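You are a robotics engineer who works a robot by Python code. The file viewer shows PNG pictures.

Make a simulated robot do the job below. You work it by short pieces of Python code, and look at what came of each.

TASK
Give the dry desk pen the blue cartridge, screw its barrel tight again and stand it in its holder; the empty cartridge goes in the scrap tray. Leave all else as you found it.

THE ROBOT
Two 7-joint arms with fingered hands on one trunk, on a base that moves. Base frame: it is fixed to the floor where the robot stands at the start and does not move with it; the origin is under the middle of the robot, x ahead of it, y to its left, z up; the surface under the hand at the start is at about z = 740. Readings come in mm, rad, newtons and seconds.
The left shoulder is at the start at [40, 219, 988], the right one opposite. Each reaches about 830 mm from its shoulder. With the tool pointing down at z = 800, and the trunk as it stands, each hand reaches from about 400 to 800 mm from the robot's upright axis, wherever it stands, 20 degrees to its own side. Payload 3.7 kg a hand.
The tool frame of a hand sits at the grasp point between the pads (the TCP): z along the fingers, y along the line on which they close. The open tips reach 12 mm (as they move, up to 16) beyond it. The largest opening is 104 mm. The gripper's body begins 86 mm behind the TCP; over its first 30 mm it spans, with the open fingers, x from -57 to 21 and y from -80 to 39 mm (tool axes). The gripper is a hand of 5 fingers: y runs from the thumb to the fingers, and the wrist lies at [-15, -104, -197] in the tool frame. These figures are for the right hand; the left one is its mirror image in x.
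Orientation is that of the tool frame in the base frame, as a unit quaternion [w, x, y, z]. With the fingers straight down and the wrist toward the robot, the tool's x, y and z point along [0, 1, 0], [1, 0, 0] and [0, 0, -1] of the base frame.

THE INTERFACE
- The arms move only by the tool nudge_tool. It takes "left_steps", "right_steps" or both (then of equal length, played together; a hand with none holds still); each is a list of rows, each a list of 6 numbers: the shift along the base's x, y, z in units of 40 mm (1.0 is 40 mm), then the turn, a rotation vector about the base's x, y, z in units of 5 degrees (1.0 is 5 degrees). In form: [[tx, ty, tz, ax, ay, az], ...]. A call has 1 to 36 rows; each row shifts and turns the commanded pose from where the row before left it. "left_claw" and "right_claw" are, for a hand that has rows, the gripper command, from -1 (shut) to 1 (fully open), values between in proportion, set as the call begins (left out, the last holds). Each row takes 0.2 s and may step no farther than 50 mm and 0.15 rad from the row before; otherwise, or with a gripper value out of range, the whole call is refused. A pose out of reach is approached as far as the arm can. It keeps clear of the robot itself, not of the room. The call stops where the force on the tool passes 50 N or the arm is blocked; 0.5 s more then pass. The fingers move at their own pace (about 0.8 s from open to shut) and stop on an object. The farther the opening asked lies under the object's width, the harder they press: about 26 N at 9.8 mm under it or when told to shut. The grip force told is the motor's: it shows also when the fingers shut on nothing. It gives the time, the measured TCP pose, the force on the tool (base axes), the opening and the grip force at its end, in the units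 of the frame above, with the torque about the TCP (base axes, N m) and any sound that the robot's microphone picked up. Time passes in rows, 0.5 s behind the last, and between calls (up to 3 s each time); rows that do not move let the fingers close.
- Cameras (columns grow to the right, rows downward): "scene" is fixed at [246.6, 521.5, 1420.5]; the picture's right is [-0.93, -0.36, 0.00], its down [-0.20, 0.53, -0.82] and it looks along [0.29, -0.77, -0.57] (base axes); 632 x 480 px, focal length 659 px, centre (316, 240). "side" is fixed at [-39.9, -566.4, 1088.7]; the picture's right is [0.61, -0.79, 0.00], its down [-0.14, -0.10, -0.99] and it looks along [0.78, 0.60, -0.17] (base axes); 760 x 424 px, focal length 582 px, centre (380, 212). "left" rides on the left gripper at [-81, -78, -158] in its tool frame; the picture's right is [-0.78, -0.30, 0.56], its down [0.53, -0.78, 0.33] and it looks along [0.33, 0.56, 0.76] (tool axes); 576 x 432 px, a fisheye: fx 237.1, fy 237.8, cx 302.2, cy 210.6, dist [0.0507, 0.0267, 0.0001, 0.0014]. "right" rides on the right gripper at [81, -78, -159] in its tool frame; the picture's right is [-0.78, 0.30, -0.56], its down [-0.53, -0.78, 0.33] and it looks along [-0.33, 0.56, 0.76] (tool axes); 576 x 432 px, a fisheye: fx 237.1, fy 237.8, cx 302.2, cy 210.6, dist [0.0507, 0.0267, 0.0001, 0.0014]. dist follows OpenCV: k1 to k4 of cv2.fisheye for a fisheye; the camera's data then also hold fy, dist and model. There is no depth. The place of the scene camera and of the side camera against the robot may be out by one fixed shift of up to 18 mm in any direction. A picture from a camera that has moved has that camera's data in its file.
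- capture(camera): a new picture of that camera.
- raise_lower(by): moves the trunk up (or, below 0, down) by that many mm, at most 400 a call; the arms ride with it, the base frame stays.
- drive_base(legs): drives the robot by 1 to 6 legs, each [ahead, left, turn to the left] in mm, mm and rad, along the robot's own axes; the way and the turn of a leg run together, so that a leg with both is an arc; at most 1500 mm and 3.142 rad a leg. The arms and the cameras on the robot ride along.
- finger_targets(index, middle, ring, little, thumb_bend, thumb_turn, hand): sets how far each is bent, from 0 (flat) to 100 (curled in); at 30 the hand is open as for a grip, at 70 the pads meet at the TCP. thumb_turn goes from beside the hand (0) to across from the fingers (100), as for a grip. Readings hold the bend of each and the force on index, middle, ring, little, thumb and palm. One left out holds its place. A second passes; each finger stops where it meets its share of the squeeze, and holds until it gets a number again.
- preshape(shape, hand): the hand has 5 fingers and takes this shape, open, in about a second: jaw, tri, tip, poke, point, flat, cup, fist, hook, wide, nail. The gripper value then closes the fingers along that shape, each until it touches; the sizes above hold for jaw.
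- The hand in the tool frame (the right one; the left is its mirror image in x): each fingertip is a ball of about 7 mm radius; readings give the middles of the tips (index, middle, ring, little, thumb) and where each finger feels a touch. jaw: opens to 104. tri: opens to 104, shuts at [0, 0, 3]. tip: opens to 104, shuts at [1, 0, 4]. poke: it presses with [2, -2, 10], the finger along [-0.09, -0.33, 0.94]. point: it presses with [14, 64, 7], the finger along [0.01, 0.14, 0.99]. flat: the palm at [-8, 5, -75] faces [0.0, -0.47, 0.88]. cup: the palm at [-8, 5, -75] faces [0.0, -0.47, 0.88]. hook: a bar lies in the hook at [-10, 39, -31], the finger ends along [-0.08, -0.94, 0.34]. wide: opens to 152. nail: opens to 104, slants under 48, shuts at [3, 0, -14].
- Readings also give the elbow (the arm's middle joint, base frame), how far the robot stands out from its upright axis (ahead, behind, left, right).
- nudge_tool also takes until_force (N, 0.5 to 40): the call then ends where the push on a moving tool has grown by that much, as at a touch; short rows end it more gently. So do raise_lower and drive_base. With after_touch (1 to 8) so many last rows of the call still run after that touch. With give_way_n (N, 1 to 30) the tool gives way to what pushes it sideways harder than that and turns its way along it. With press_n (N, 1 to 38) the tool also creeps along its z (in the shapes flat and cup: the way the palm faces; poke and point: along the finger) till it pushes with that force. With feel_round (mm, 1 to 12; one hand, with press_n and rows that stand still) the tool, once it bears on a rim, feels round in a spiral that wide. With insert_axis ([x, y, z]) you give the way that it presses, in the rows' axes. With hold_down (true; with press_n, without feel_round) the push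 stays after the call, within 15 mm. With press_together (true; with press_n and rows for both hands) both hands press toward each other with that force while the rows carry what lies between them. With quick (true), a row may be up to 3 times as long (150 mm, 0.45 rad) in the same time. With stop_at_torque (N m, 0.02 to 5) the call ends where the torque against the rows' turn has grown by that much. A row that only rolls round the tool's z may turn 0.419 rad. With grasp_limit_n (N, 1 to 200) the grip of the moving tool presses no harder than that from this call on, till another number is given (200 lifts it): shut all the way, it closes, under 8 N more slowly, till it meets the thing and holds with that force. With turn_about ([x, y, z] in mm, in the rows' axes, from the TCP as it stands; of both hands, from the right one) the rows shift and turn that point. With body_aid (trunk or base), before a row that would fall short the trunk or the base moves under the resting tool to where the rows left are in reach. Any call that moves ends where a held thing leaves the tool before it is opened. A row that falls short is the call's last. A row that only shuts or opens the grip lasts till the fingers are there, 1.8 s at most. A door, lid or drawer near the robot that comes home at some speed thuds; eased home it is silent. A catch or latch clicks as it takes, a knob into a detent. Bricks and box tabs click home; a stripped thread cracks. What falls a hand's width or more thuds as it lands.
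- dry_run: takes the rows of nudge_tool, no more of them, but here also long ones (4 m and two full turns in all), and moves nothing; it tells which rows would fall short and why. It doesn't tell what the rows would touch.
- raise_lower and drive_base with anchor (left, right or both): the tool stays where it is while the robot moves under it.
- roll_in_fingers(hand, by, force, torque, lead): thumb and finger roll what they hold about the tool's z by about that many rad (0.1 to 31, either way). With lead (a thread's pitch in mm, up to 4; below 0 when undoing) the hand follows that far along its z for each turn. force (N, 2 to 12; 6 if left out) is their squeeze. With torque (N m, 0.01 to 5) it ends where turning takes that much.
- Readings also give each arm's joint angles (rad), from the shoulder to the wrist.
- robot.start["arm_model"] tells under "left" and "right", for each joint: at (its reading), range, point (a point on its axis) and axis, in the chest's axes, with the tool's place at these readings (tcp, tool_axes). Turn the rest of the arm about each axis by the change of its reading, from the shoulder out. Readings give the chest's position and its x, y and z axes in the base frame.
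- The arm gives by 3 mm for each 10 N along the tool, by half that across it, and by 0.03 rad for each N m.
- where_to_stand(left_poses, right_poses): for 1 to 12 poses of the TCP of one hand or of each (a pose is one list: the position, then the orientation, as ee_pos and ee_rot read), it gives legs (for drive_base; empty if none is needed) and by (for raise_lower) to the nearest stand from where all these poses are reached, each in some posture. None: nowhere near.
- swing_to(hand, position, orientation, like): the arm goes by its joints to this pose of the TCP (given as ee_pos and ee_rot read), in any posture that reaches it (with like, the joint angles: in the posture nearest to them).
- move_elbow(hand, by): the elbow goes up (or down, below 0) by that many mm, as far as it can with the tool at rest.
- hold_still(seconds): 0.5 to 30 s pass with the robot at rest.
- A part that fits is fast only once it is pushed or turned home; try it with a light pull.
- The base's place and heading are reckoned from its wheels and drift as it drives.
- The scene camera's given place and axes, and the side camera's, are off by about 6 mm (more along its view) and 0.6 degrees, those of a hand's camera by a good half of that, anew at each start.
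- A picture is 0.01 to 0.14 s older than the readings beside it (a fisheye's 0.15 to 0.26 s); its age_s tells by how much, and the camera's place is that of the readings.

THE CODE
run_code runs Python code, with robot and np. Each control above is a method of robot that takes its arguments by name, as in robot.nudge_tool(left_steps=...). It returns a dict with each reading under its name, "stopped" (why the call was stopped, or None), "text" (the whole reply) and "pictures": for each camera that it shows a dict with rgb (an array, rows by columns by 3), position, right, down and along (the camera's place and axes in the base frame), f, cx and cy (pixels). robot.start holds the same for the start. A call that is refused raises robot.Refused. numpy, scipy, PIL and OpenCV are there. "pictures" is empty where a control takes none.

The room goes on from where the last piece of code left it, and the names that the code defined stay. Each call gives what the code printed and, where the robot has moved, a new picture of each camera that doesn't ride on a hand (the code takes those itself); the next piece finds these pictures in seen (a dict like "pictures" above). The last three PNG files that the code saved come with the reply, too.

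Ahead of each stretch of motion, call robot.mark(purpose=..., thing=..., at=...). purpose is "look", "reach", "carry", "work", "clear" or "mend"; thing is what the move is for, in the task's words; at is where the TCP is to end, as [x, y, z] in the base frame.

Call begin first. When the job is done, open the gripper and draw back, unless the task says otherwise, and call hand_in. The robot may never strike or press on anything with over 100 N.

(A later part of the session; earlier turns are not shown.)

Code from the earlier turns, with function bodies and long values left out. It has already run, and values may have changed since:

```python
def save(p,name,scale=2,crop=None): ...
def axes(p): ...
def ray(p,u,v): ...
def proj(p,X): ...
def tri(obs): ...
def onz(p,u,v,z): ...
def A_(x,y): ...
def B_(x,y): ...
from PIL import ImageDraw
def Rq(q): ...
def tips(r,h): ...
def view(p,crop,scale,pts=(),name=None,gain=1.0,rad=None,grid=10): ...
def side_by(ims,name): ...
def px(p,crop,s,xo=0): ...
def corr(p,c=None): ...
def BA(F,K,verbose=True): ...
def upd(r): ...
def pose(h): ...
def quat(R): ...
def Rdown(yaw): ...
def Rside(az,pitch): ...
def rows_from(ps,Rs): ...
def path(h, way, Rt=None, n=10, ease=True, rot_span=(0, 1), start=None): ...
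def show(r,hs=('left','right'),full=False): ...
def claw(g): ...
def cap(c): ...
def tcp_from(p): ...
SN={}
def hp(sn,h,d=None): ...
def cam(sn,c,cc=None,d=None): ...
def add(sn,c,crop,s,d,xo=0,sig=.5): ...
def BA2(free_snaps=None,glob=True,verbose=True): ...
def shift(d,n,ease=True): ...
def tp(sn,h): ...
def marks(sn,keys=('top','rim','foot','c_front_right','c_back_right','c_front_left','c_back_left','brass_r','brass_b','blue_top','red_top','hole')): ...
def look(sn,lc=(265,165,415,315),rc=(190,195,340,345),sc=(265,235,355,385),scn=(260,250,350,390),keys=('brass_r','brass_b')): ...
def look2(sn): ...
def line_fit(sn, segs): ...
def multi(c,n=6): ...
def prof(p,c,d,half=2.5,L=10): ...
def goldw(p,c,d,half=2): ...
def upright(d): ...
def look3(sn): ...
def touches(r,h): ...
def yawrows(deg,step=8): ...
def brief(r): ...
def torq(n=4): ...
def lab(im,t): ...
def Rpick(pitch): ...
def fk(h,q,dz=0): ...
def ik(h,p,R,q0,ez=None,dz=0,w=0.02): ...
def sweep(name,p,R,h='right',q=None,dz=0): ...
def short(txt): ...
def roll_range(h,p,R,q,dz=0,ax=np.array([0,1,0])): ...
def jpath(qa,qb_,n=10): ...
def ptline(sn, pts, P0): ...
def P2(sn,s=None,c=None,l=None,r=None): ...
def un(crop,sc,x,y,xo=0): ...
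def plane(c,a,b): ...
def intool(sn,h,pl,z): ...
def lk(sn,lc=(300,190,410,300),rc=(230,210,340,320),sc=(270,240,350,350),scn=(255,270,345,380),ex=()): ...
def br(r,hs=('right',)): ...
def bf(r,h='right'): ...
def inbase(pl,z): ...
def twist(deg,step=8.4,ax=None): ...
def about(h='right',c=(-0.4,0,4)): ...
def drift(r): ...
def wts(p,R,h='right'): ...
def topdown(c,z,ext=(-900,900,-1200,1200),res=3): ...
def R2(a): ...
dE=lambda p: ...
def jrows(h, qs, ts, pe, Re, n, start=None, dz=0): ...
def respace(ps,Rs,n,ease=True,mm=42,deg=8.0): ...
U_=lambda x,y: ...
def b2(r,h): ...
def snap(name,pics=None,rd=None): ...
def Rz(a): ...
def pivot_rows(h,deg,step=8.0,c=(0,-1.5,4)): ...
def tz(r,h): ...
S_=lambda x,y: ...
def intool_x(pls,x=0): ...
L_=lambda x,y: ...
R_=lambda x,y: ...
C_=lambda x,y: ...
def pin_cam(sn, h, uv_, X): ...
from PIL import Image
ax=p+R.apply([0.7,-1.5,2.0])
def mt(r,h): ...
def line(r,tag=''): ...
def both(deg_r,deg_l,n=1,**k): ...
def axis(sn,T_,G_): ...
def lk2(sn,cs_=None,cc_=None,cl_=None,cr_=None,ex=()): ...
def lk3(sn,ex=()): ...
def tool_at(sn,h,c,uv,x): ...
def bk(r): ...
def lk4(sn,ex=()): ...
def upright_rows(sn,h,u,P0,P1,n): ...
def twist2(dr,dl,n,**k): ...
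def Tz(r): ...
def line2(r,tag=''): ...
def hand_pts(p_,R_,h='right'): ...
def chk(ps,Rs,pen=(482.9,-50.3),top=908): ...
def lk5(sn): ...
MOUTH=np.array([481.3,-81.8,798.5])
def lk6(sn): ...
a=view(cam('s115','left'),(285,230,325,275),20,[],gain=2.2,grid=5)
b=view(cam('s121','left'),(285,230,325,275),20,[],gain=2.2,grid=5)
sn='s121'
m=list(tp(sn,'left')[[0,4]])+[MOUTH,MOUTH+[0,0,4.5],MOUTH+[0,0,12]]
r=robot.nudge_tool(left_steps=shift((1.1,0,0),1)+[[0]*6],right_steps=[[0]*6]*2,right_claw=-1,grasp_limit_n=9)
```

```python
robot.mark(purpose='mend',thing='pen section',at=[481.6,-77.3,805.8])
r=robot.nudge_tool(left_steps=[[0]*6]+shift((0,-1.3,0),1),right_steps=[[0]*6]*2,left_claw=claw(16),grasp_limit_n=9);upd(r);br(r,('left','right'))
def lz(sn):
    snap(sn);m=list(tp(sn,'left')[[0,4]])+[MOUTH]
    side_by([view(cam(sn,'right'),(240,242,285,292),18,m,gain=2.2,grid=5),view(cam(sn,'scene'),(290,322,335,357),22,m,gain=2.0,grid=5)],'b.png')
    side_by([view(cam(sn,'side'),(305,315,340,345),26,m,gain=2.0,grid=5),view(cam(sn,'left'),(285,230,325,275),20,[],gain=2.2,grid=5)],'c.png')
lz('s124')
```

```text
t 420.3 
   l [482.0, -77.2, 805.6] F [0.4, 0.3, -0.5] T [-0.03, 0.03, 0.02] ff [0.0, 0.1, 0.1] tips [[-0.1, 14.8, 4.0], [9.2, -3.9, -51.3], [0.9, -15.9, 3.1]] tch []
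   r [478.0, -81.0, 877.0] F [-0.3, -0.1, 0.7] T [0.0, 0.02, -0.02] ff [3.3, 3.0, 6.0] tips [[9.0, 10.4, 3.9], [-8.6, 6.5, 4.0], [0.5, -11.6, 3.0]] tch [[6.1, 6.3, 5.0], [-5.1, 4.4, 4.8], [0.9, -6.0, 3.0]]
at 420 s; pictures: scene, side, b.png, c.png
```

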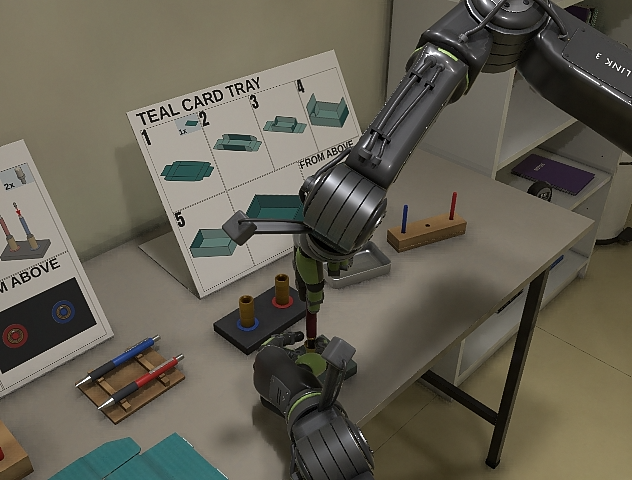

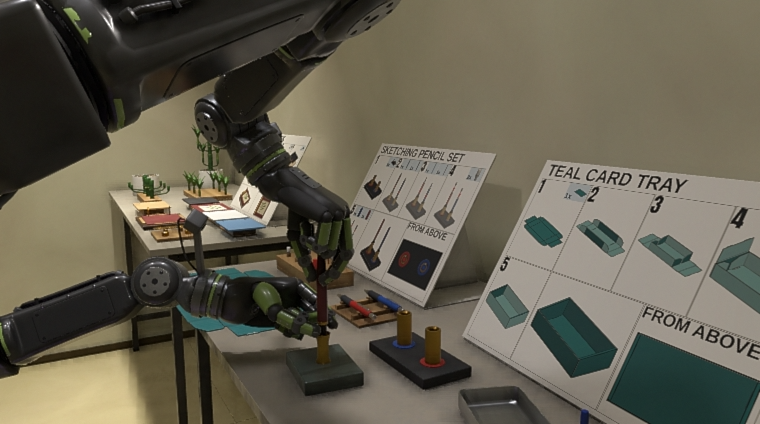

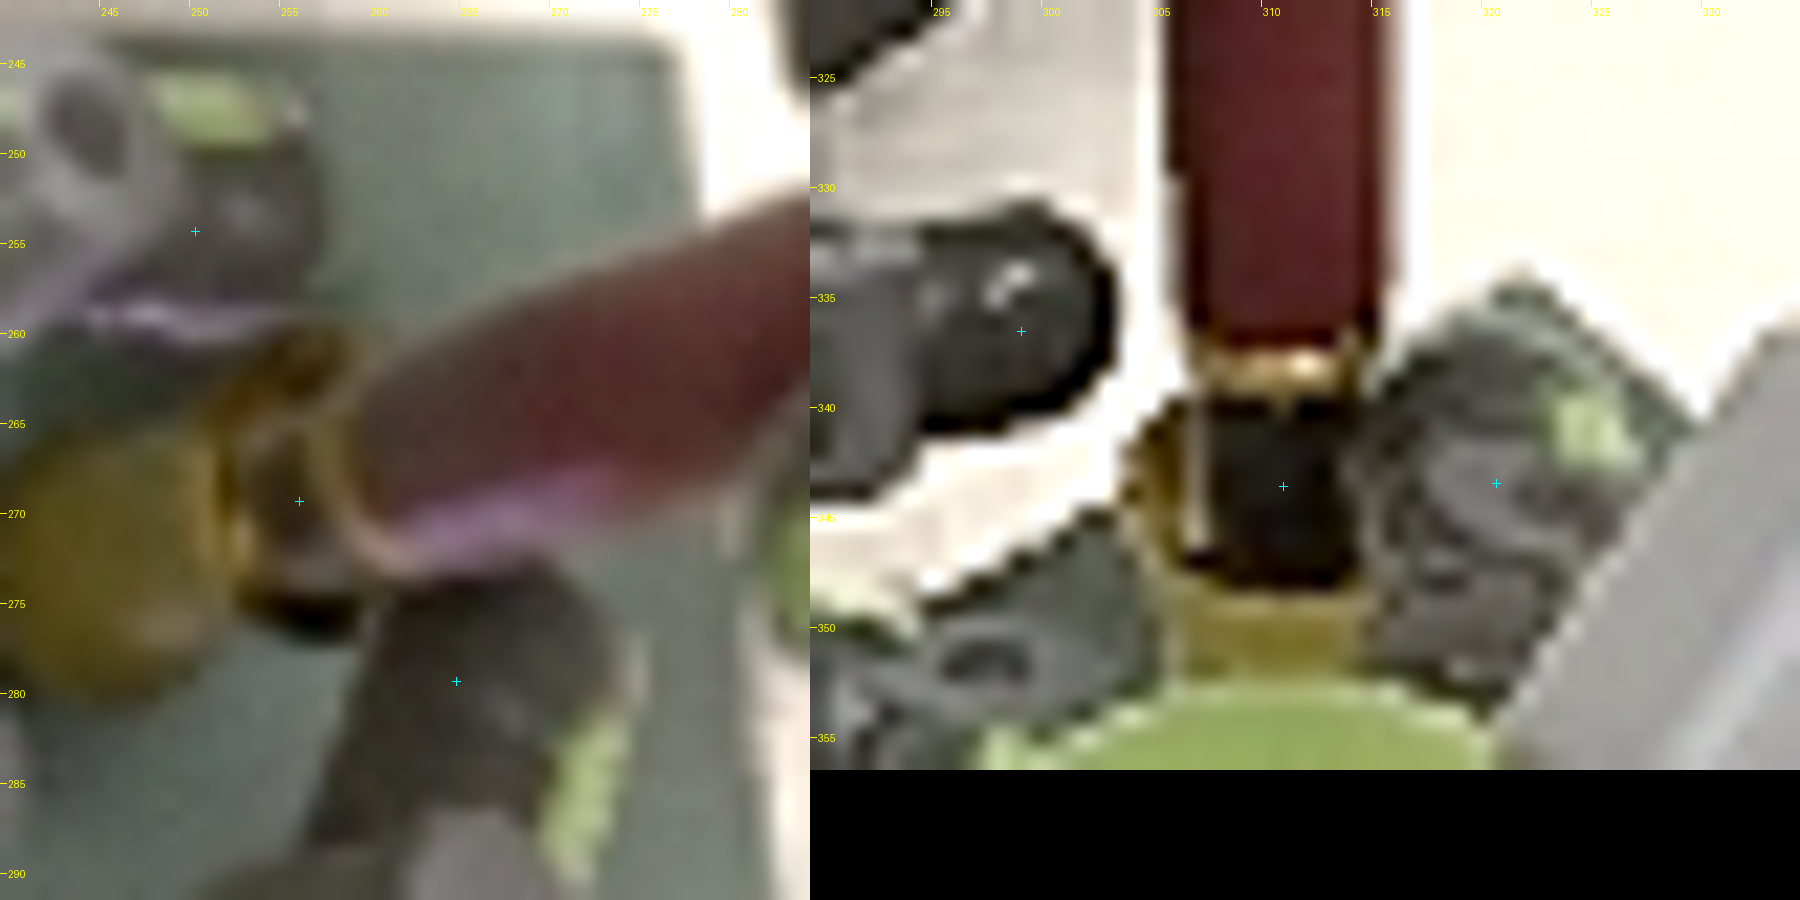

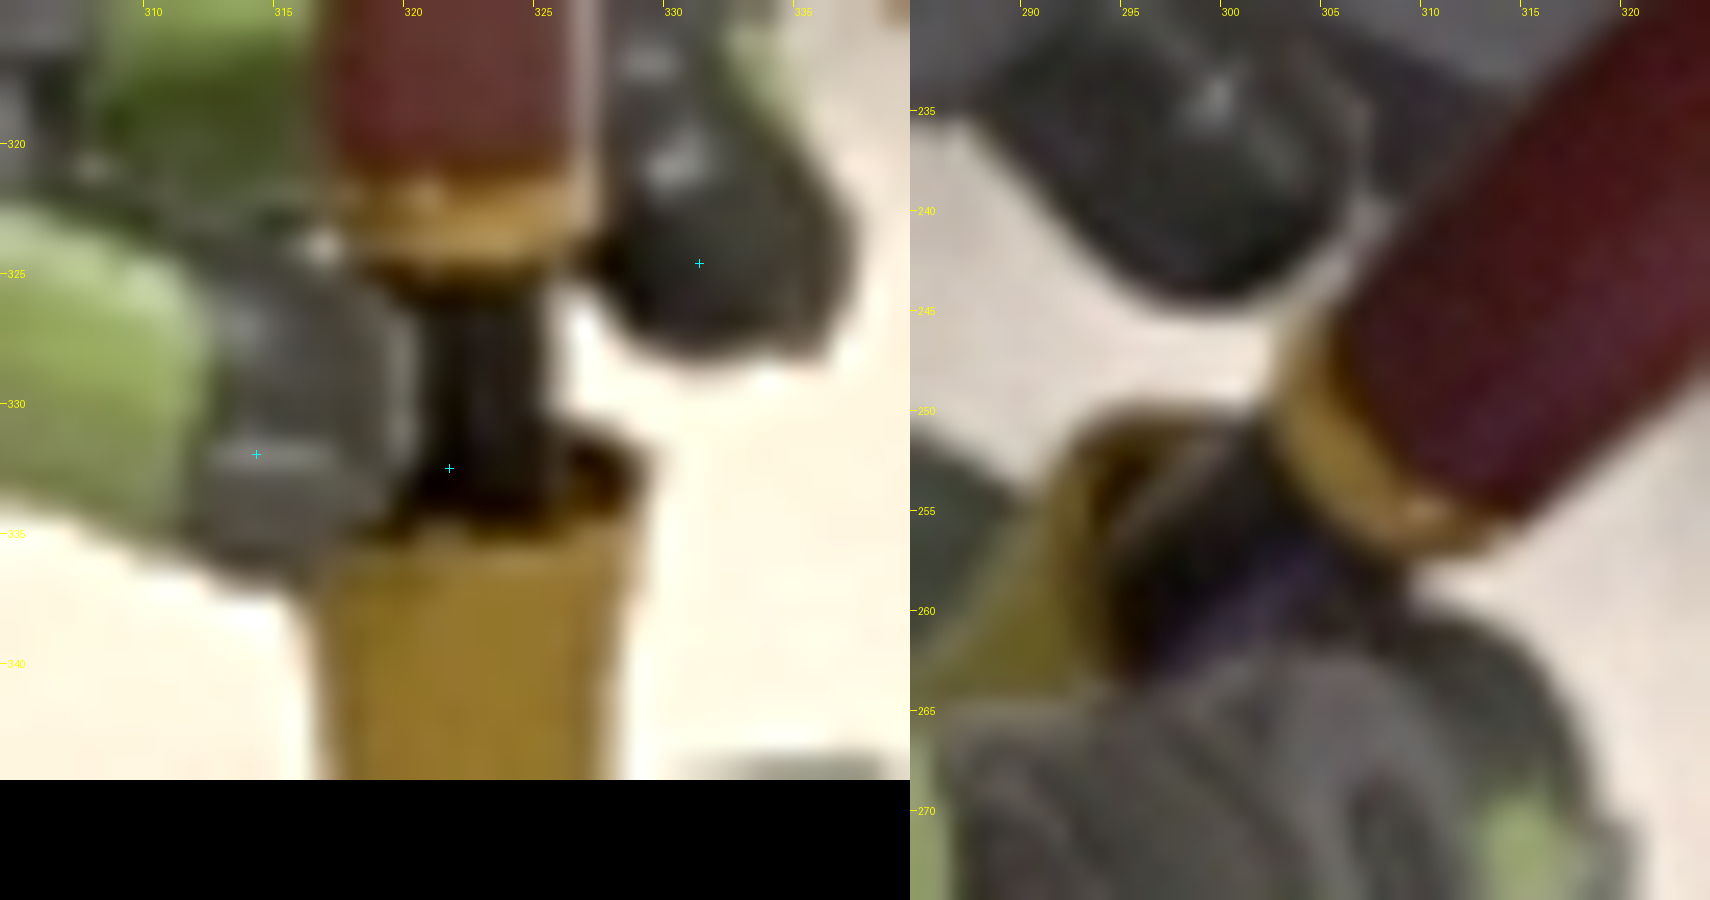

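```python
robot.mark(purpose='work',thing='pen barrel',at=[478,-81,878])
r=robot.nudge_tool(left_steps=shift((-1.2,0,0),1)+[[0]*6]*2,left_claw=-1,grasp_limit_n=8.5);upd(r);br(r,('left','right'))
def okL(r):
    t=touches(r,'left')
    if not t or not t[0] or not t[4]: return False
    z=(t[0][2]+t[4][2])/2
    return 1.9<z<4.9 and np.linalg.norm(r['left_contact_force'][:2])<2.6
if okL(r):
    rows=[[0,0,0.04/40,0,0,x/5] for x in(6,12,14,14,14,12,8)]
    r=robot.nudge_tool(right_steps=rows);upd(r);br(r,('left','right'))
lk6('s125')
```

```text
t 421.4 
   l [481.7, -78.8, 806.5] F [0.08, -0.15, 0.15] T [0.05, 0.0, 0.0] ff [7.4, 0.1, 7.2] tips [[-1.3, 8.5, 4.2], [9.2, -3.9, -51.3], [-0.7, -11.1, 1.8]] tch [[-0.9, 4.2, 4.3], [-0.4, -7.0, 3.1]]
   r [477.9, -80.9, 877.2] F [-0.18, -0.13, 0.1] T [-0.04, 0.0, 0.02] ff [3.4, 3.1, 6.0] tips [[9.0, 10.4, 3.9], [-8.6, 6.5, 4.0], [0.5, -11.6, 3.0]] tch [[5.9, 6.5, 3.8], [-5.2, 4.7, 4.2], [-0.1, -6.3, 2.7]]
t 423.4 
   l [481.9, -79.1, 806.2] F [0.3, 0.6, -1.1] T [0.04, -0.03, 0.02] ff [3.4, 0.1, 3.2] tips [[-1.3, 8.5, 4.2], [8.5, -2.9, -55.6], [-0.3, -13.4, 2.8]] tch [[-0.2, 2.7, 3.9], [0.5, -7.0, 3.3]]
   r [478.5, -80.9, 876.8] F [-0.1, 0.0, 1.7] T [0.01, -0.01, 0.02] ff [4.1, 3.4, 6.5] tips [[9.0, 10.4, 3.9], [-8.6, 6.5, 4.0], [0.5, -11.6, 3.0]] tch [[5.5, 6.2, 3.7], [-4.9, 4.7, 5.2], [0.9, -6.4, 2.8]]
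at 423 s; pictures: scene, side, b.png, c.png
```

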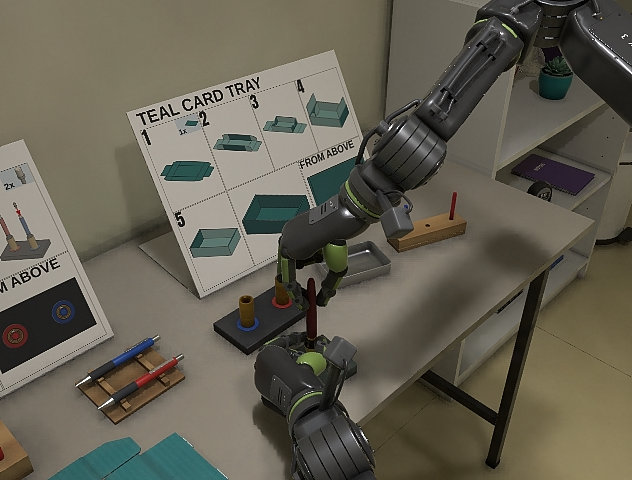

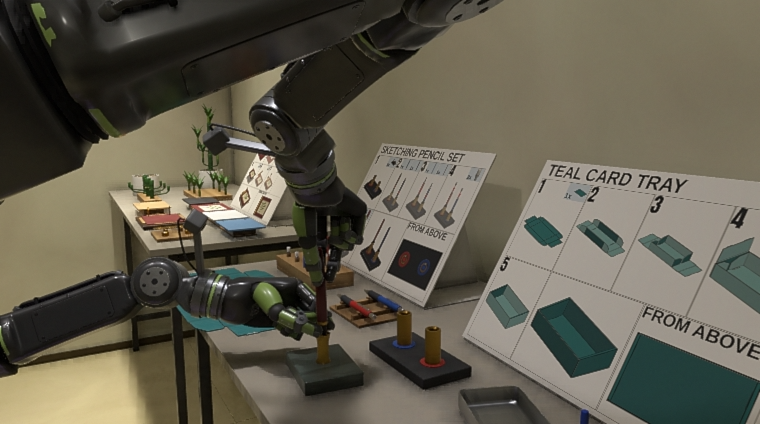

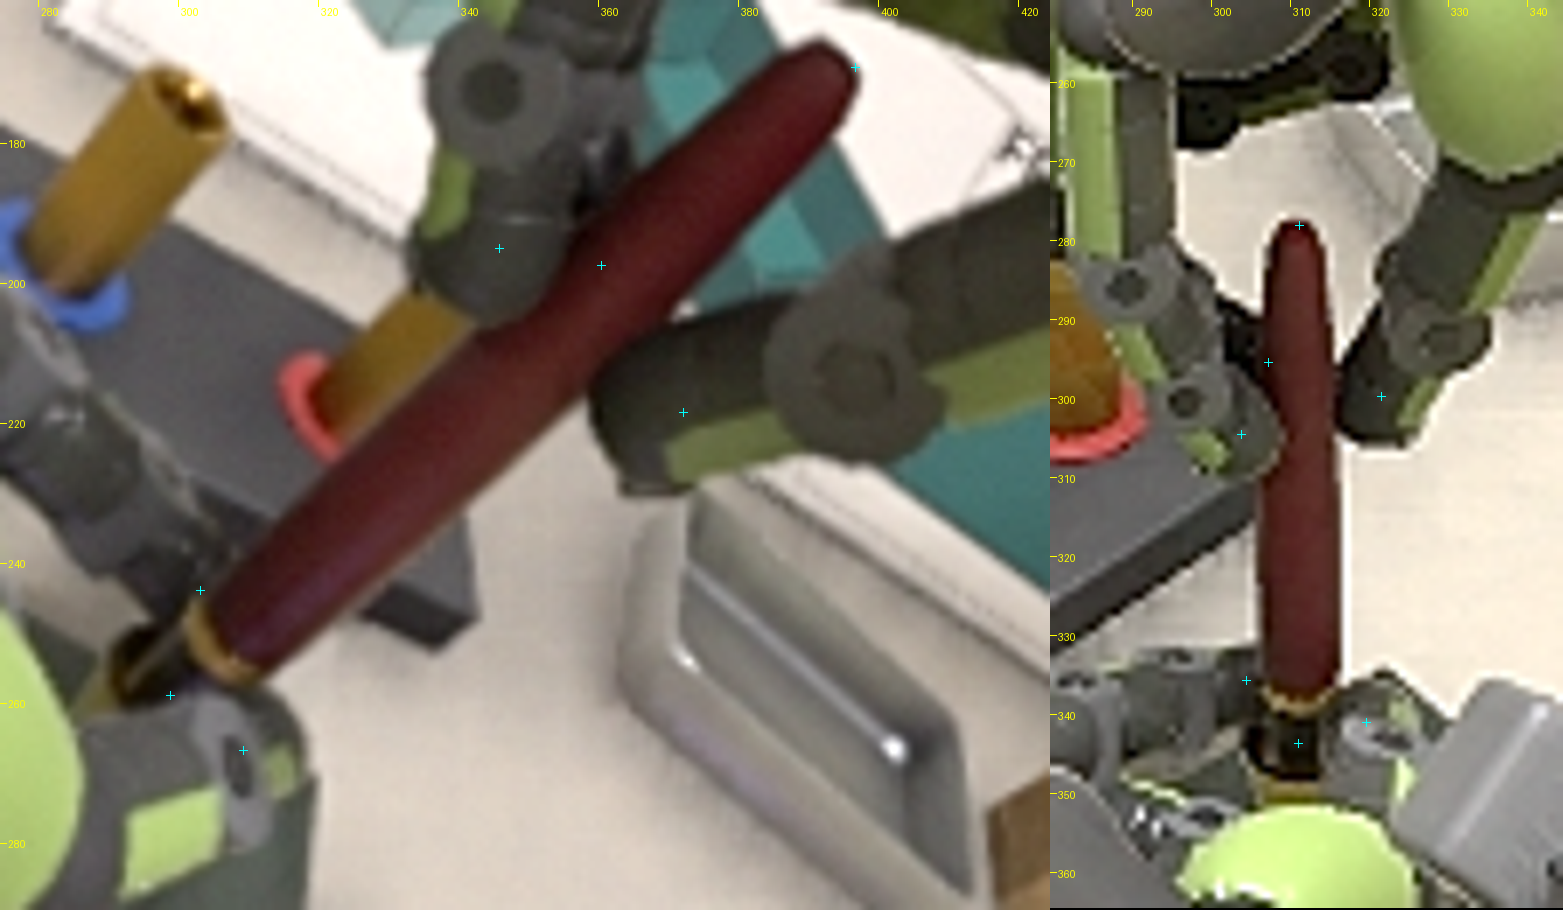

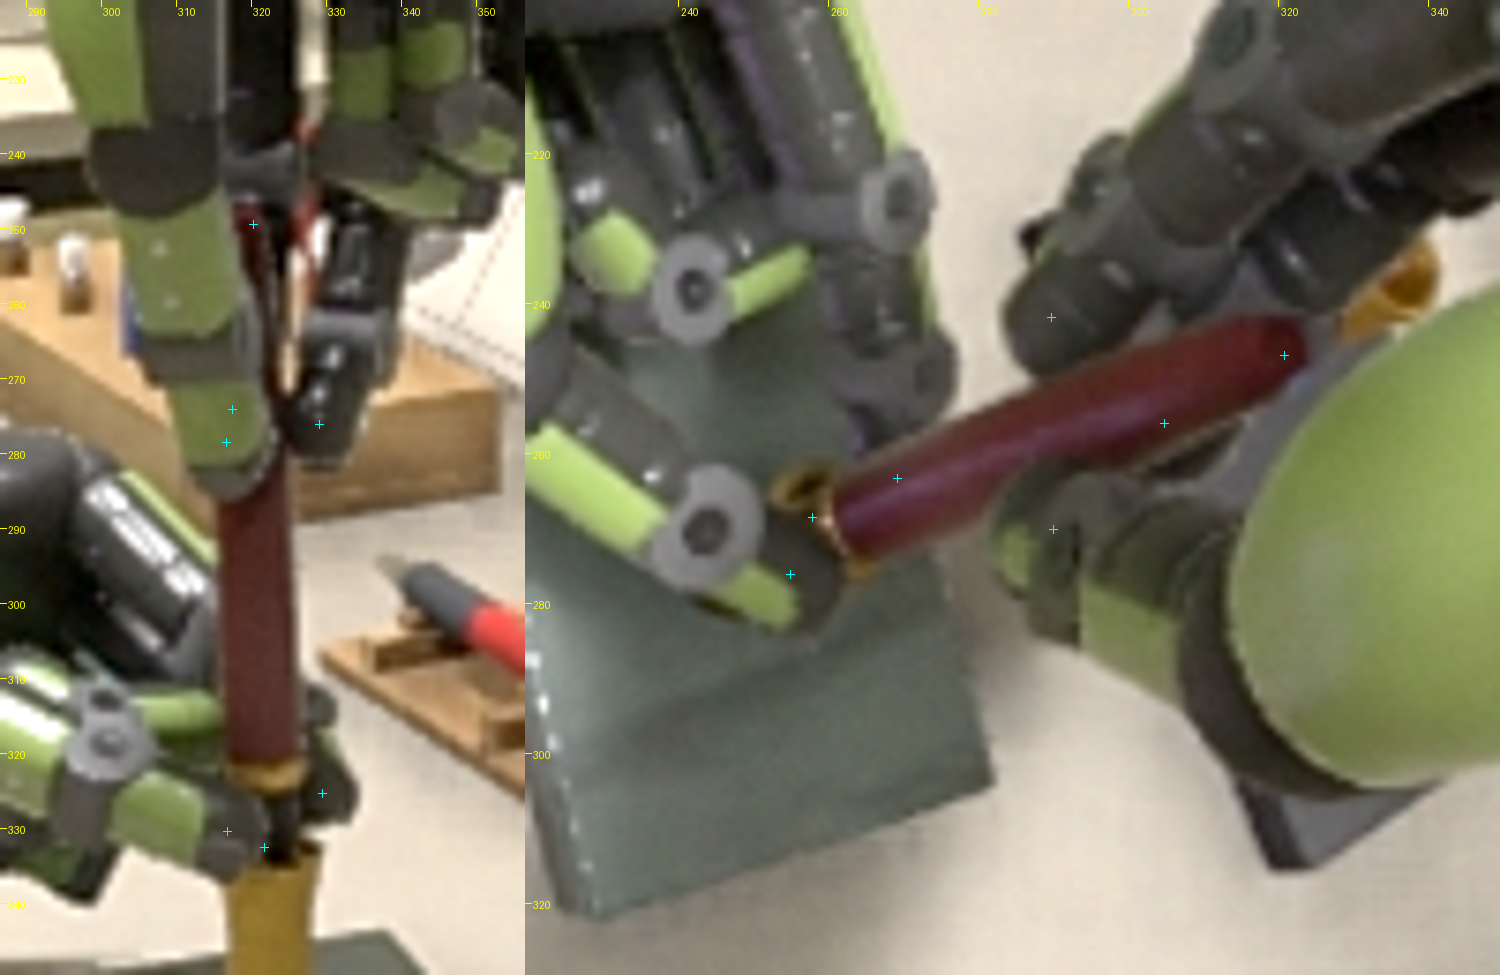

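```python
print(r['left_finger_force'],r['left_finger_gap'],r['left_bend'],r['right_finger_force'],r['right_joint angles'])
from scipy.ndimage import map_coordinates
def strip(sn,c,A,B,ext=(-25,112),w=9,res=0.15,gain=1.8):
    # picture resampled on a plane through the pen's axis that faces the camera (A ring, B top)
    p=cam(sn,c);u=(B-A)/np.linalg.norm(B-A);n=np.cross(u,p['position']-A);n/=np.linalg.norm(n)
    ss=np.arange(ext[1],ext[0],-res);ww=np.arange(-w,w,res)
    g=np.array([[proj(p,A+u*s+n*x) for x in(ww[0],0,ww[-1])] for s in ss])
    U=np.array([np.interp(ww,[ww[0],0,ww[-1]],q[:,0]) for q in g]);V=np.array([np.interp(ww,[ww[0],0,ww[-1]],q[:,1]) for q in g])
    a=np.asarray(p['rgb']).astype(float)
    o=np.stack([map_coordinates(a[...,k],[V,U],order=3) for k in range(3)],-1)
    im=Image.fromarray((255*np.clip(o/255*gain,0,1)**0.8).astype(np.uint8));d=ImageDraw.Draw(im)
    for s in range(int(np.ceil(ext[0]/5))*5,int(ext[1]),5):
        y=(ext[1]-s)/res;d.line([0,y,8,y],fill='cyan');d.text((10,y-5),str(s),fill='cyan')
    return im
ims=[]
for s_,A,B in(('s0',(484,-80,810.5),(484,-80,908)),('s120',(481.3,-81.8,810.5),(481.3,-81.8,908)),('s121',(481.3,-81.8,810.5),(481.3,-81.8,908)),('s125',(481.3,-81.8,810.5),(481.3,-81.8,908))):
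    for c in('side','scene','left'):
        if c=='left' and s_=='s0': continue
        ims.append(strip(s_,c,np.array(A,float),np.array(B,float),ext=(-18,106),res=0.125))
side_by(ims,'a.png')
```

```text
4.0 6.3 [68.0, 98.0, 99.0, 100.0, 66.0, 100.0] 6.0 [2.058, 0.593, -2.136, 2.021, 1.152, -0.855, 1.283]
at 423 s; pictures: a.png
```

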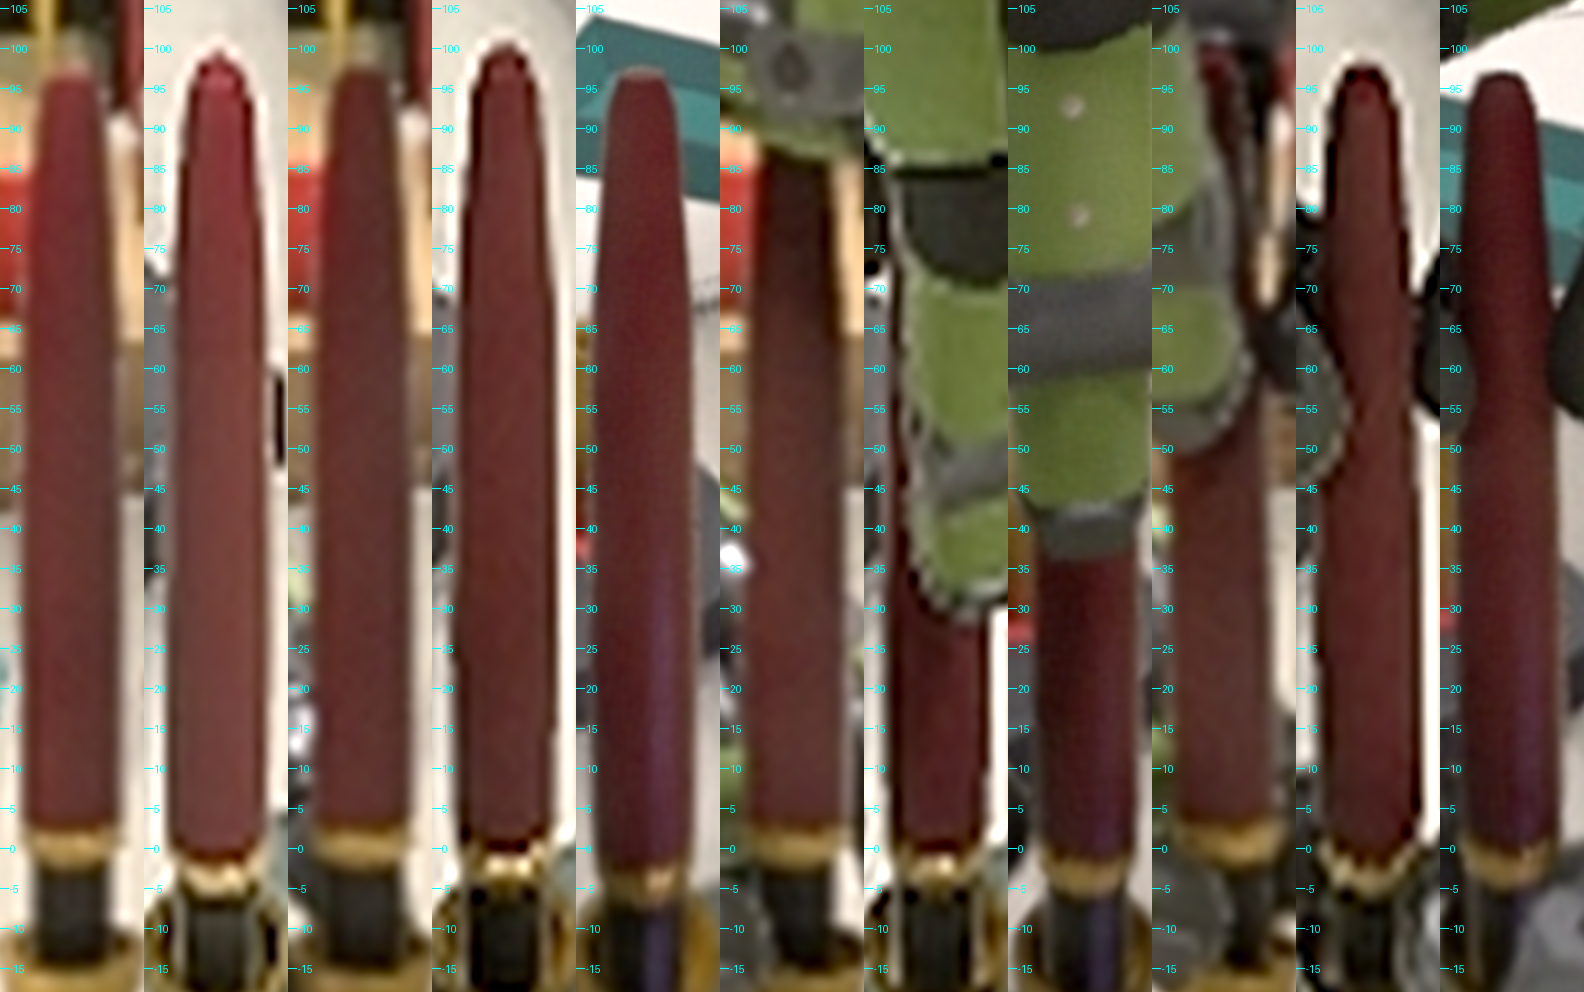

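```python
ims=[];ims2=[]
lst=(('s0',(484,-80)),('s115',(482.9,-50.3)),('s116',(482.9,-50.3)),('s118',(482.5,-36.4)),('s119',(482.5,-36.4)),('s120',(481.3,-81.8)),('s121',(481.3,-81.8)),('s124',(481.3,-81.8)),('s125',(481.3,-81.8)))
for s_,xy in lst:
    A=np.r_[xy,810.5];B=np.r_[xy,908]
    ims.append(strip(s_,'side',A,B,ext=(-10,12),w=9,res=0.09))
    ims2.append(strip(s_,'left' if s_!='s0' else 'scene',A,B,ext=(-12,10),w=9,res=0.09,gain=2.2))
W=sum(i.width for i in ims);o=Image.new('RGB',(W,ims[0].height*2));x=0
for a,b in zip(ims,ims2): o.paste(a,(x,0));o.paste(b,(x,a.height));x+=a.width
o.save('a.png')
def band(sn,c,A,B,x0=0,hw=1.5):
    p=cam(sn,c);u=(B-A)/np.linalg.norm(B-A);n=np.cross(u,p['position']-A);n/=np.linalg.norm(n)
    ss=np.arange(-10,10,0.05);a=np.asarray(p['rgb']).astype(float);g=a@[.3,.59,.11];pr=0
    for x in np.linspace(x0-hw,x0+hw,7):
        q=np.array([proj(p,A+u*s+n*x) for s in ss]);pr=pr+map_coordinates(g,[q[:,1],q[:,0]],order=3)/7
    k=pr.argmax();lo=np.median(pr[max(0,k-110):max(1,k-70)]);hi=np.median(pr[k+80:k+120])
    i=k
    while pr[i]>(pr[k]+lo)/2:i-=1
    j=k
    while pr[j]>(pr[k]+hi)/2:j+=1
    return round(ss[i],2),round(ss[j],2),round(ss[j]-ss[i],2),int(pr[k])
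for s_,xy in lst:
    A=np.r_[xy,810.5];B=np.r_[xy,908]
    try: print(s_,band(s_,'side',A,B,-1),band(s_,'left',A,B,1.5) if s_!='s0' else '')
    except Exception as e: print(s_,e)
```

```text
s0 (np.float64(-2.0), np.float64(1.7), np.float64(3.7), 75) 
s115 (np.float64(-1.25), np.float64(2.25), np.float64(3.5), 54) (np.float64(-10.0), np.float64(-8.9), np.float64(1.1), 42)
s116 (np.float64(-0.55), np.float64(3.55), np.float64(4.1), 49) (np.float64(-5.6), np.float64(-2.05), np.float64(3.55), 48)
s118 (np.float64(-0.95), np.float64(3.25), np.float64(4.2), 42) (np.float64(-5.2), np.float64(-1.25), np.float64(3.95), 64)
s119 (np.float64(-1.1), np.float64(2.4), np.float64(3.5), 69) (np.float64(-8.45), np.float64(-3.6), np.float64(4.85), 52)
s120 (np.float64(-1.8), np.float64(1.8), np.float64(3.6), 72) (np.float64(-5.85), np.float64(-2.7), np.float64(3.15), 68)
s121 (np.float64(-1.95), np.float64(1.8), np.float64(3.75), 55) (np.float64(-5.7), np.float64(-2.15), np.float64(3.55), 49)
s124 (np.float64(-1.25), np.float64(2.75), np.float64(4.0), 50) (np.float64(-5.2), np.float64(-1.05), np.float64(4.15), 36)
s125 (np.float64(-0.9), np.float64(2.2), np.float64(3.1), 46) (np.float64(-4.15), np.float64(-0.6), np.float64(3.55), 47)
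at 423 s; pictures: a.png
```

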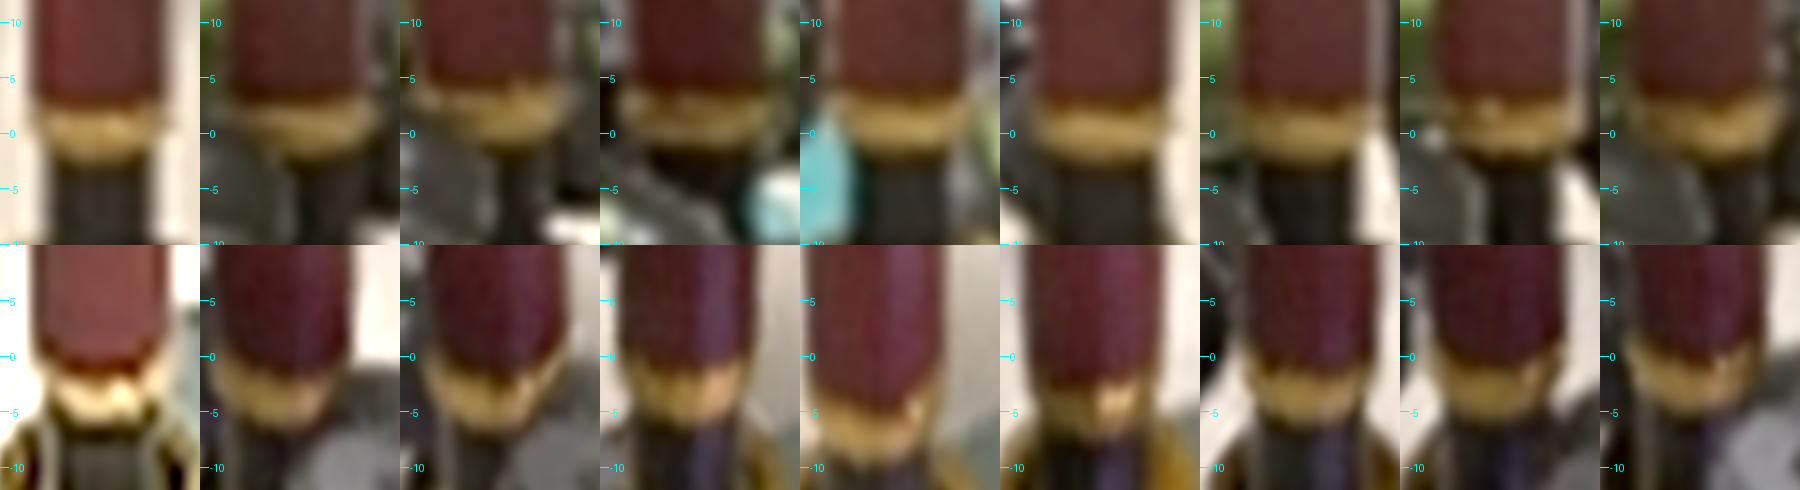

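```python
ks=list(SN.keys());
for k in ks[-40:]:
    o=[]
    for h in('left','right'):
        p,R=SN[k]['pose'][h];z=R.apply([0,0,1]);y=R.apply([0,1,0])
        o.append('%s %s z-az %.0f pitch %.0f y-az %.0f'%(h[0],p.round(1),np.degrees(np.arctan2(z[1],z[0])),-np.degrees(np.arcsin(z[2])),np.degrees(np.arctan2(y[1],y[0]))))
    print(k,*o)
```

```text
s86 l [489.6  39.8 828.3] z-az -90 pitch -0 y-az -0 r [458.6   3.1 876.2] z-az 105 pitch -6 y-az 15
s87 l [489.5  39.9 828.3] z-az -90 pitch -0 y-az -0 r [459.5  -1.7 879.5] z-az 105 pitch -6 y-az 15
s88 l [489.7  39.7 828.2] z-az -90 pitch 0 y-az -0 r [ 4.568e+02 -9.000e-01  9.041e+02] z-az 105 pitch -6 y-az 15
s89 l [489.6  39.9 828.2] z-az -90 pitch -0 y-az -0 r [ 4.566e+02 -3.000e-01  8.971e+02] z-az 105 pitch -6 y-az 15
s90 l [488.1 -41.6 816.8] z-az -90 pitch 0 y-az -0 r [461.1   6.  898.9] z-az 105 pitch -5 y-az 15
s91 l [486.7 -42.6 818. ] z-az -90 pitch -0 y-az -0 r [461.3   6.3 899. ] z-az 105 pitch -5 y-az 15
s92 l [488.1 -41.6 832.8] z-az -90 pitch 0 y-az -0 r [464.1   7.3 913.8] z-az 105 pitch -5 y-az 15
s93 l [489.  -45.1 832.6] z-az -90 pitch 0 y-az -0 r [463.1   6.8 913.2] z-az 105 pitch -5 y-az 15
s94 l [488.6 -44.9 832.5] z-az -90 pitch 0 y-az -0 r [463.1   6.6 913.1] z-az 105 pitch -4 y-az 15
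s95 l [488.4   7.  823.6] z-az -90 pitch 0 y-az 0 r [463.8   8.4 913.3] z-az 105 pitch -5 y-az 15
s96 l [488.2   6.8 823.8] z-az -90 pitch 0 y-az -0 r [464.9   7.9 919.8] z-az 106 pitch -11 y-az 15
s97 l [488.8  41.7 823.9] z-az -90 pitch -0 y-az -0 r [465.    9.6 884.6] z-az 106 pitch -12 y-az 15
s98 l [488.7  41.7 823.9] z-az -90 pitch 0 y-az -0 r [456.    5.9 882.4] z-az 105 pitch -10 y-az 15
s99 l [488.7  41.3 824. ] z-az -90 pitch 0 y-az -0 r [489.8 -86.  852. ] z-az 98 pitch -0 y-az 8
s100 l [488.7  41.5 824. ] z-az -90 pitch 0 y-az -0 r [481.7 -51.7 852.1] z-az 98 pitch 0 y-az 8
s101 l [480.5 -45.2 816. ] z-az -90 pitch 0 y-az 0 r [481.  -52.  873.3] z-az 98 pitch 0 y-az 8
s102 l [481.4 -44.1 817.9] z-az -90 pitch 0 y-az 0 r [480.9 -51.8 873.4] z-az 98 pitch 0 y-az 8
s103 l [481.5 -48.2 817.5] z-az -90 pitch 0 y-az -0 r [480.7 -52.3 873. ] z-az 98 pitch 0 y-az 8
s104 l [481.3 -48.4 817.4] z-az -90 pitch 0 y-az 0 r [482.  -54.1 873.3] z-az 98 pitch 0 y-az 8
s105 l [482.6 -47.8 816.6] z-az -90 pitch 0 y-az -0 r [481.5 -57.1 874.6] z-az 98 pitch 0 y-az 8
s106 l [482.5 -47.7 816.7] z-az -90 pitch 0 y-az -0 r [481.9 -54.1 872.7] z-az 98 pitch 0 y-az 8
s107 l [482.7 -48.1 816.6] z-az -90 pitch 0 y-az 0 r [482.1 -54.  873. ] z-az 98 pitch 0 y-az 8
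s108 l [482.5 -47.8 816.8] z-az -90 pitch 0 y-az -0 r [480.7 -55.1 872.1] z-az 98 pitch 0 y-az 8
s109 l [483.9 -49.7 815.7] z-az -105 pitch -0 y-az -15 r [480.7 -54.6 871.9] z-az 113 pitch 0 y-az 23
s110 l [484.4 -50.4 815.9] z-az -126 pitch -0 y-az -36 r [483.8 -53.6 873.8] z-az 134 pitch 0 y-az 44
s111 l [483.1  -3.7 821.1] z-az -90 pitch 18 y-az -0 r [483.3 -53.3 873.9] z-az 134 pitch 0 y-az 44
s112 l [481.4  -3.1 820.7] z-az -90 pitch 18 y-az -0 r [484.8 -49.5 851.5] z-az 134 pitch -0 y-az 44
s113 l [483.6 -46.4 807.5] z-az -90 pitch 18 y-az 0 r [482.5 -50.3 945.1] z-az -83 pitch 90 y-az 15
s114 l [483.2 -46.  805.7] z-az -90 pitch 18 y-az 0 r [481.5 -48.6 890.1] z-az -83 pitch 90 y-az 15
s115 l [483.2 -46.  805.7] z-az -90 pitch 18 y-az 0 r [481.5 -48.6 890.1] z-az -83 pitch 90 y-az 15
s116 l [481.6 -45.2 806.7] z-az -90 pitch 18 y-az 0 r [483.7 -49.2 893.1] z-az 168 pitch 90 y-az -167
s117 l [480.6 -46.6 806.9] z-az -90 pitch 18 y-az -0 r [484.9 -51.3 893.9] z-az 49 pitch 89 y-az 82
s118 l [481.5 -47.4 807.8] z-az -90 pitch 18 y-az 0 r [482.  -77.4 946.3] z-az -75 pitch 90 y-az -60
s119 l [482.7 -15.4 793. ] z-az -90 pitch 30 y-az 0 r [482.1 -77.3 946.3] z-az -75 pitch 90 y-az -60
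s120 l [482.2 -65.7 793.1] z-az -90 pitch 30 y-az 0 r [482.1 -77.2 946.3] z-az -75 pitch 90 y-az -60
s121 l [480.  -80.4 804.3] z-az -90 pitch 18 y-az 0 r [478.  -81.  876.7] z-az -75 pitch 90 y-az -60
s122 l [480.2 -75.6 805.6] z-az -90 pitch 18 y-az -0 r [478. -81. 877.] z-az -75 pitch 90 y-az -60
s123 l [481.6 -76.  805.8] z-az -90 pitch 18 y-az -0 r [478.  -80.8 877.1] z-az -75 pitch 90 y-az -60
s124 l [482.  -77.2 805.6] z-az -90 pitch 18 y-az -0 r [478. -81. 877.] z-az -75 pitch 90 y-az -60
s125 l [481.9 -79.1 806.2] z-az -90 pitch 18 y-az -0 r [478.5 -80.9 876.8] z-az -125 pitch 90 y-az 20
at 423 s; pictures: none, as the robot has not moved
```

```python
rowsim=[]
for c in('side','scene','left','right'):
    ims=[]
    for s_ in('s107','s108','s109','s110','s111'):
        p=cam(s_,c);u,v=proj(p,np.array([482.9,-50.3,807.]));k={'side':22,'scene':20,'left':32,'right':36}[c]
        u,v=int(u),int(v);ims.append(view(p,(u-k,v-k,u+k,v+k),180/k,[],gain=2.0,grid=0).resize((360,360)))
    rowsim.append(ims)
o=Image.new('RGB',(1800,1440))
for j,ims in enumerate(rowsim):
    for i,im in enumerate(ims):o.paste(im,(360*i,360*j))
o.save('a.png')
```

```text
at 423 s; pictures: a.png
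```

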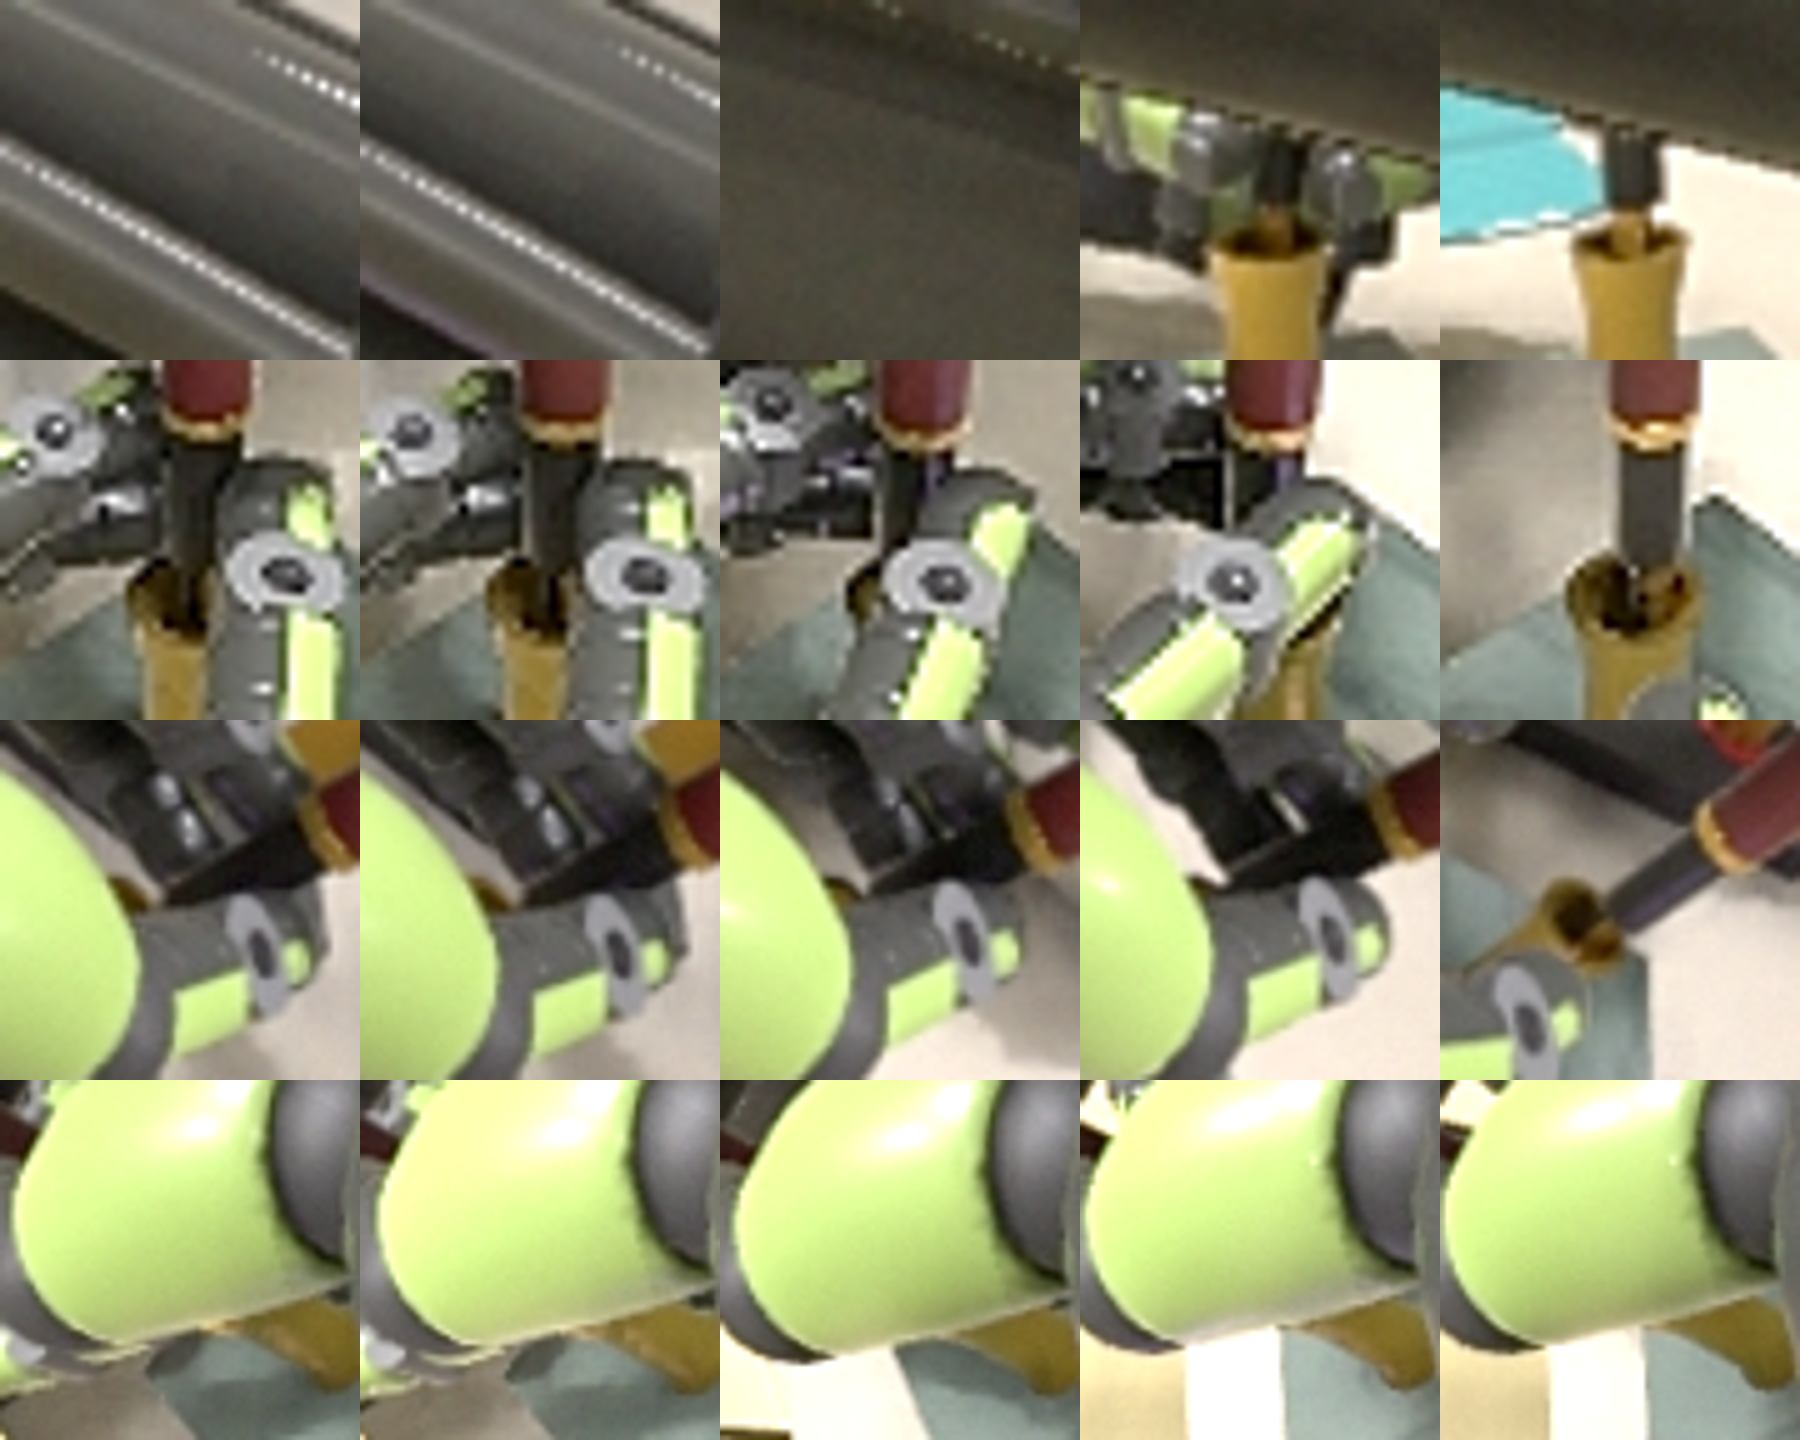

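```python
def prof(sn,c,A,B,s0,s1,hw,wts_=(.3,.59,.11),x0=0):
    p=cam(sn,c);u=(B-A)/np.linalg.norm(B-A);n=np.cross(u,p['position']-A);n/=np.linalg.norm(n)
    ss=np.arange(s0,s1,0.05);a=(np.asarray(p['rgb']).astype(float)/255)**2.2;g=a@np.array(wts_);pr=0
    for x in np.linspace(x0-hw,x0+hw,7):
        q=np.array([proj(p,A+u*s+n*x) for s in ss]);pr=pr+map_coordinates(g,[q[:,1],q[:,0]],order=3)/7
    return ss,pr
def lat(sn,c,A,B,s):
    p=cam(sn,c);u=(B-A)/np.linalg.norm(B-A);n=np.cross(u,p['position']-A);n/=np.linalg.norm(n)
    xs=np.arange(-12,12,.05);a=np.asarray(p['rgb']).astype(float);g=a[...,1];pr=0
    for d in(-3,-1.5,0,1.5,3):
        q=np.array([proj(p,A+u*(s+d)+n*x) for x in xs]);pr=pr+map_coordinates(g,[q[:,1],q[:,0]],order=3)/5
    return xs,pr
import matplotlib;matplotlib.use('Agg');import matplotlib.pyplot as plt
fig,ax=plt.subplots(2,4,figsize=(20,10))
for s_,xy in(('s0',(484,-80)),('s1',(484,-80)),('s119',(482.5,-36.4)),('s120',(481.3,-81.8))):
    A=np.r_[xy,810.5];B=np.r_[xy,908]
    for j,c in enumerate(('side','scene')):
        x,y=prof(s_,c,A,B,-20,8,1.5);ax[j,0].plot(x,y,label=s_)
        x,y=prof(s_,c,A,B,90,106,1.2,(0,1,0));ax[j,1].plot(x,y,label=s_)
        x,y=lat(s_,c,A,B,12);ax[j,2].plot(x,y)
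        x,y=lat(s_,c,A,B,88);ax[j,3].plot(x,y)
for a in ax.ravel():a.grid()
ax[0,0].legend();plt.tight_layout();plt.savefig('a.png',dpi=85);plt.close()
```

```text
Traceback (most recent call last):
  File "code232", line 13, in <module>
    import matplotlib;matplotlib.use('Agg');import matplotlib.pyplot as plt
    ^^^^^^^^^^^^^^^^^
ModuleNotFoundError: No module named 'matplotlib'
at 423 s; pictures: none, as the robot has not moved
```

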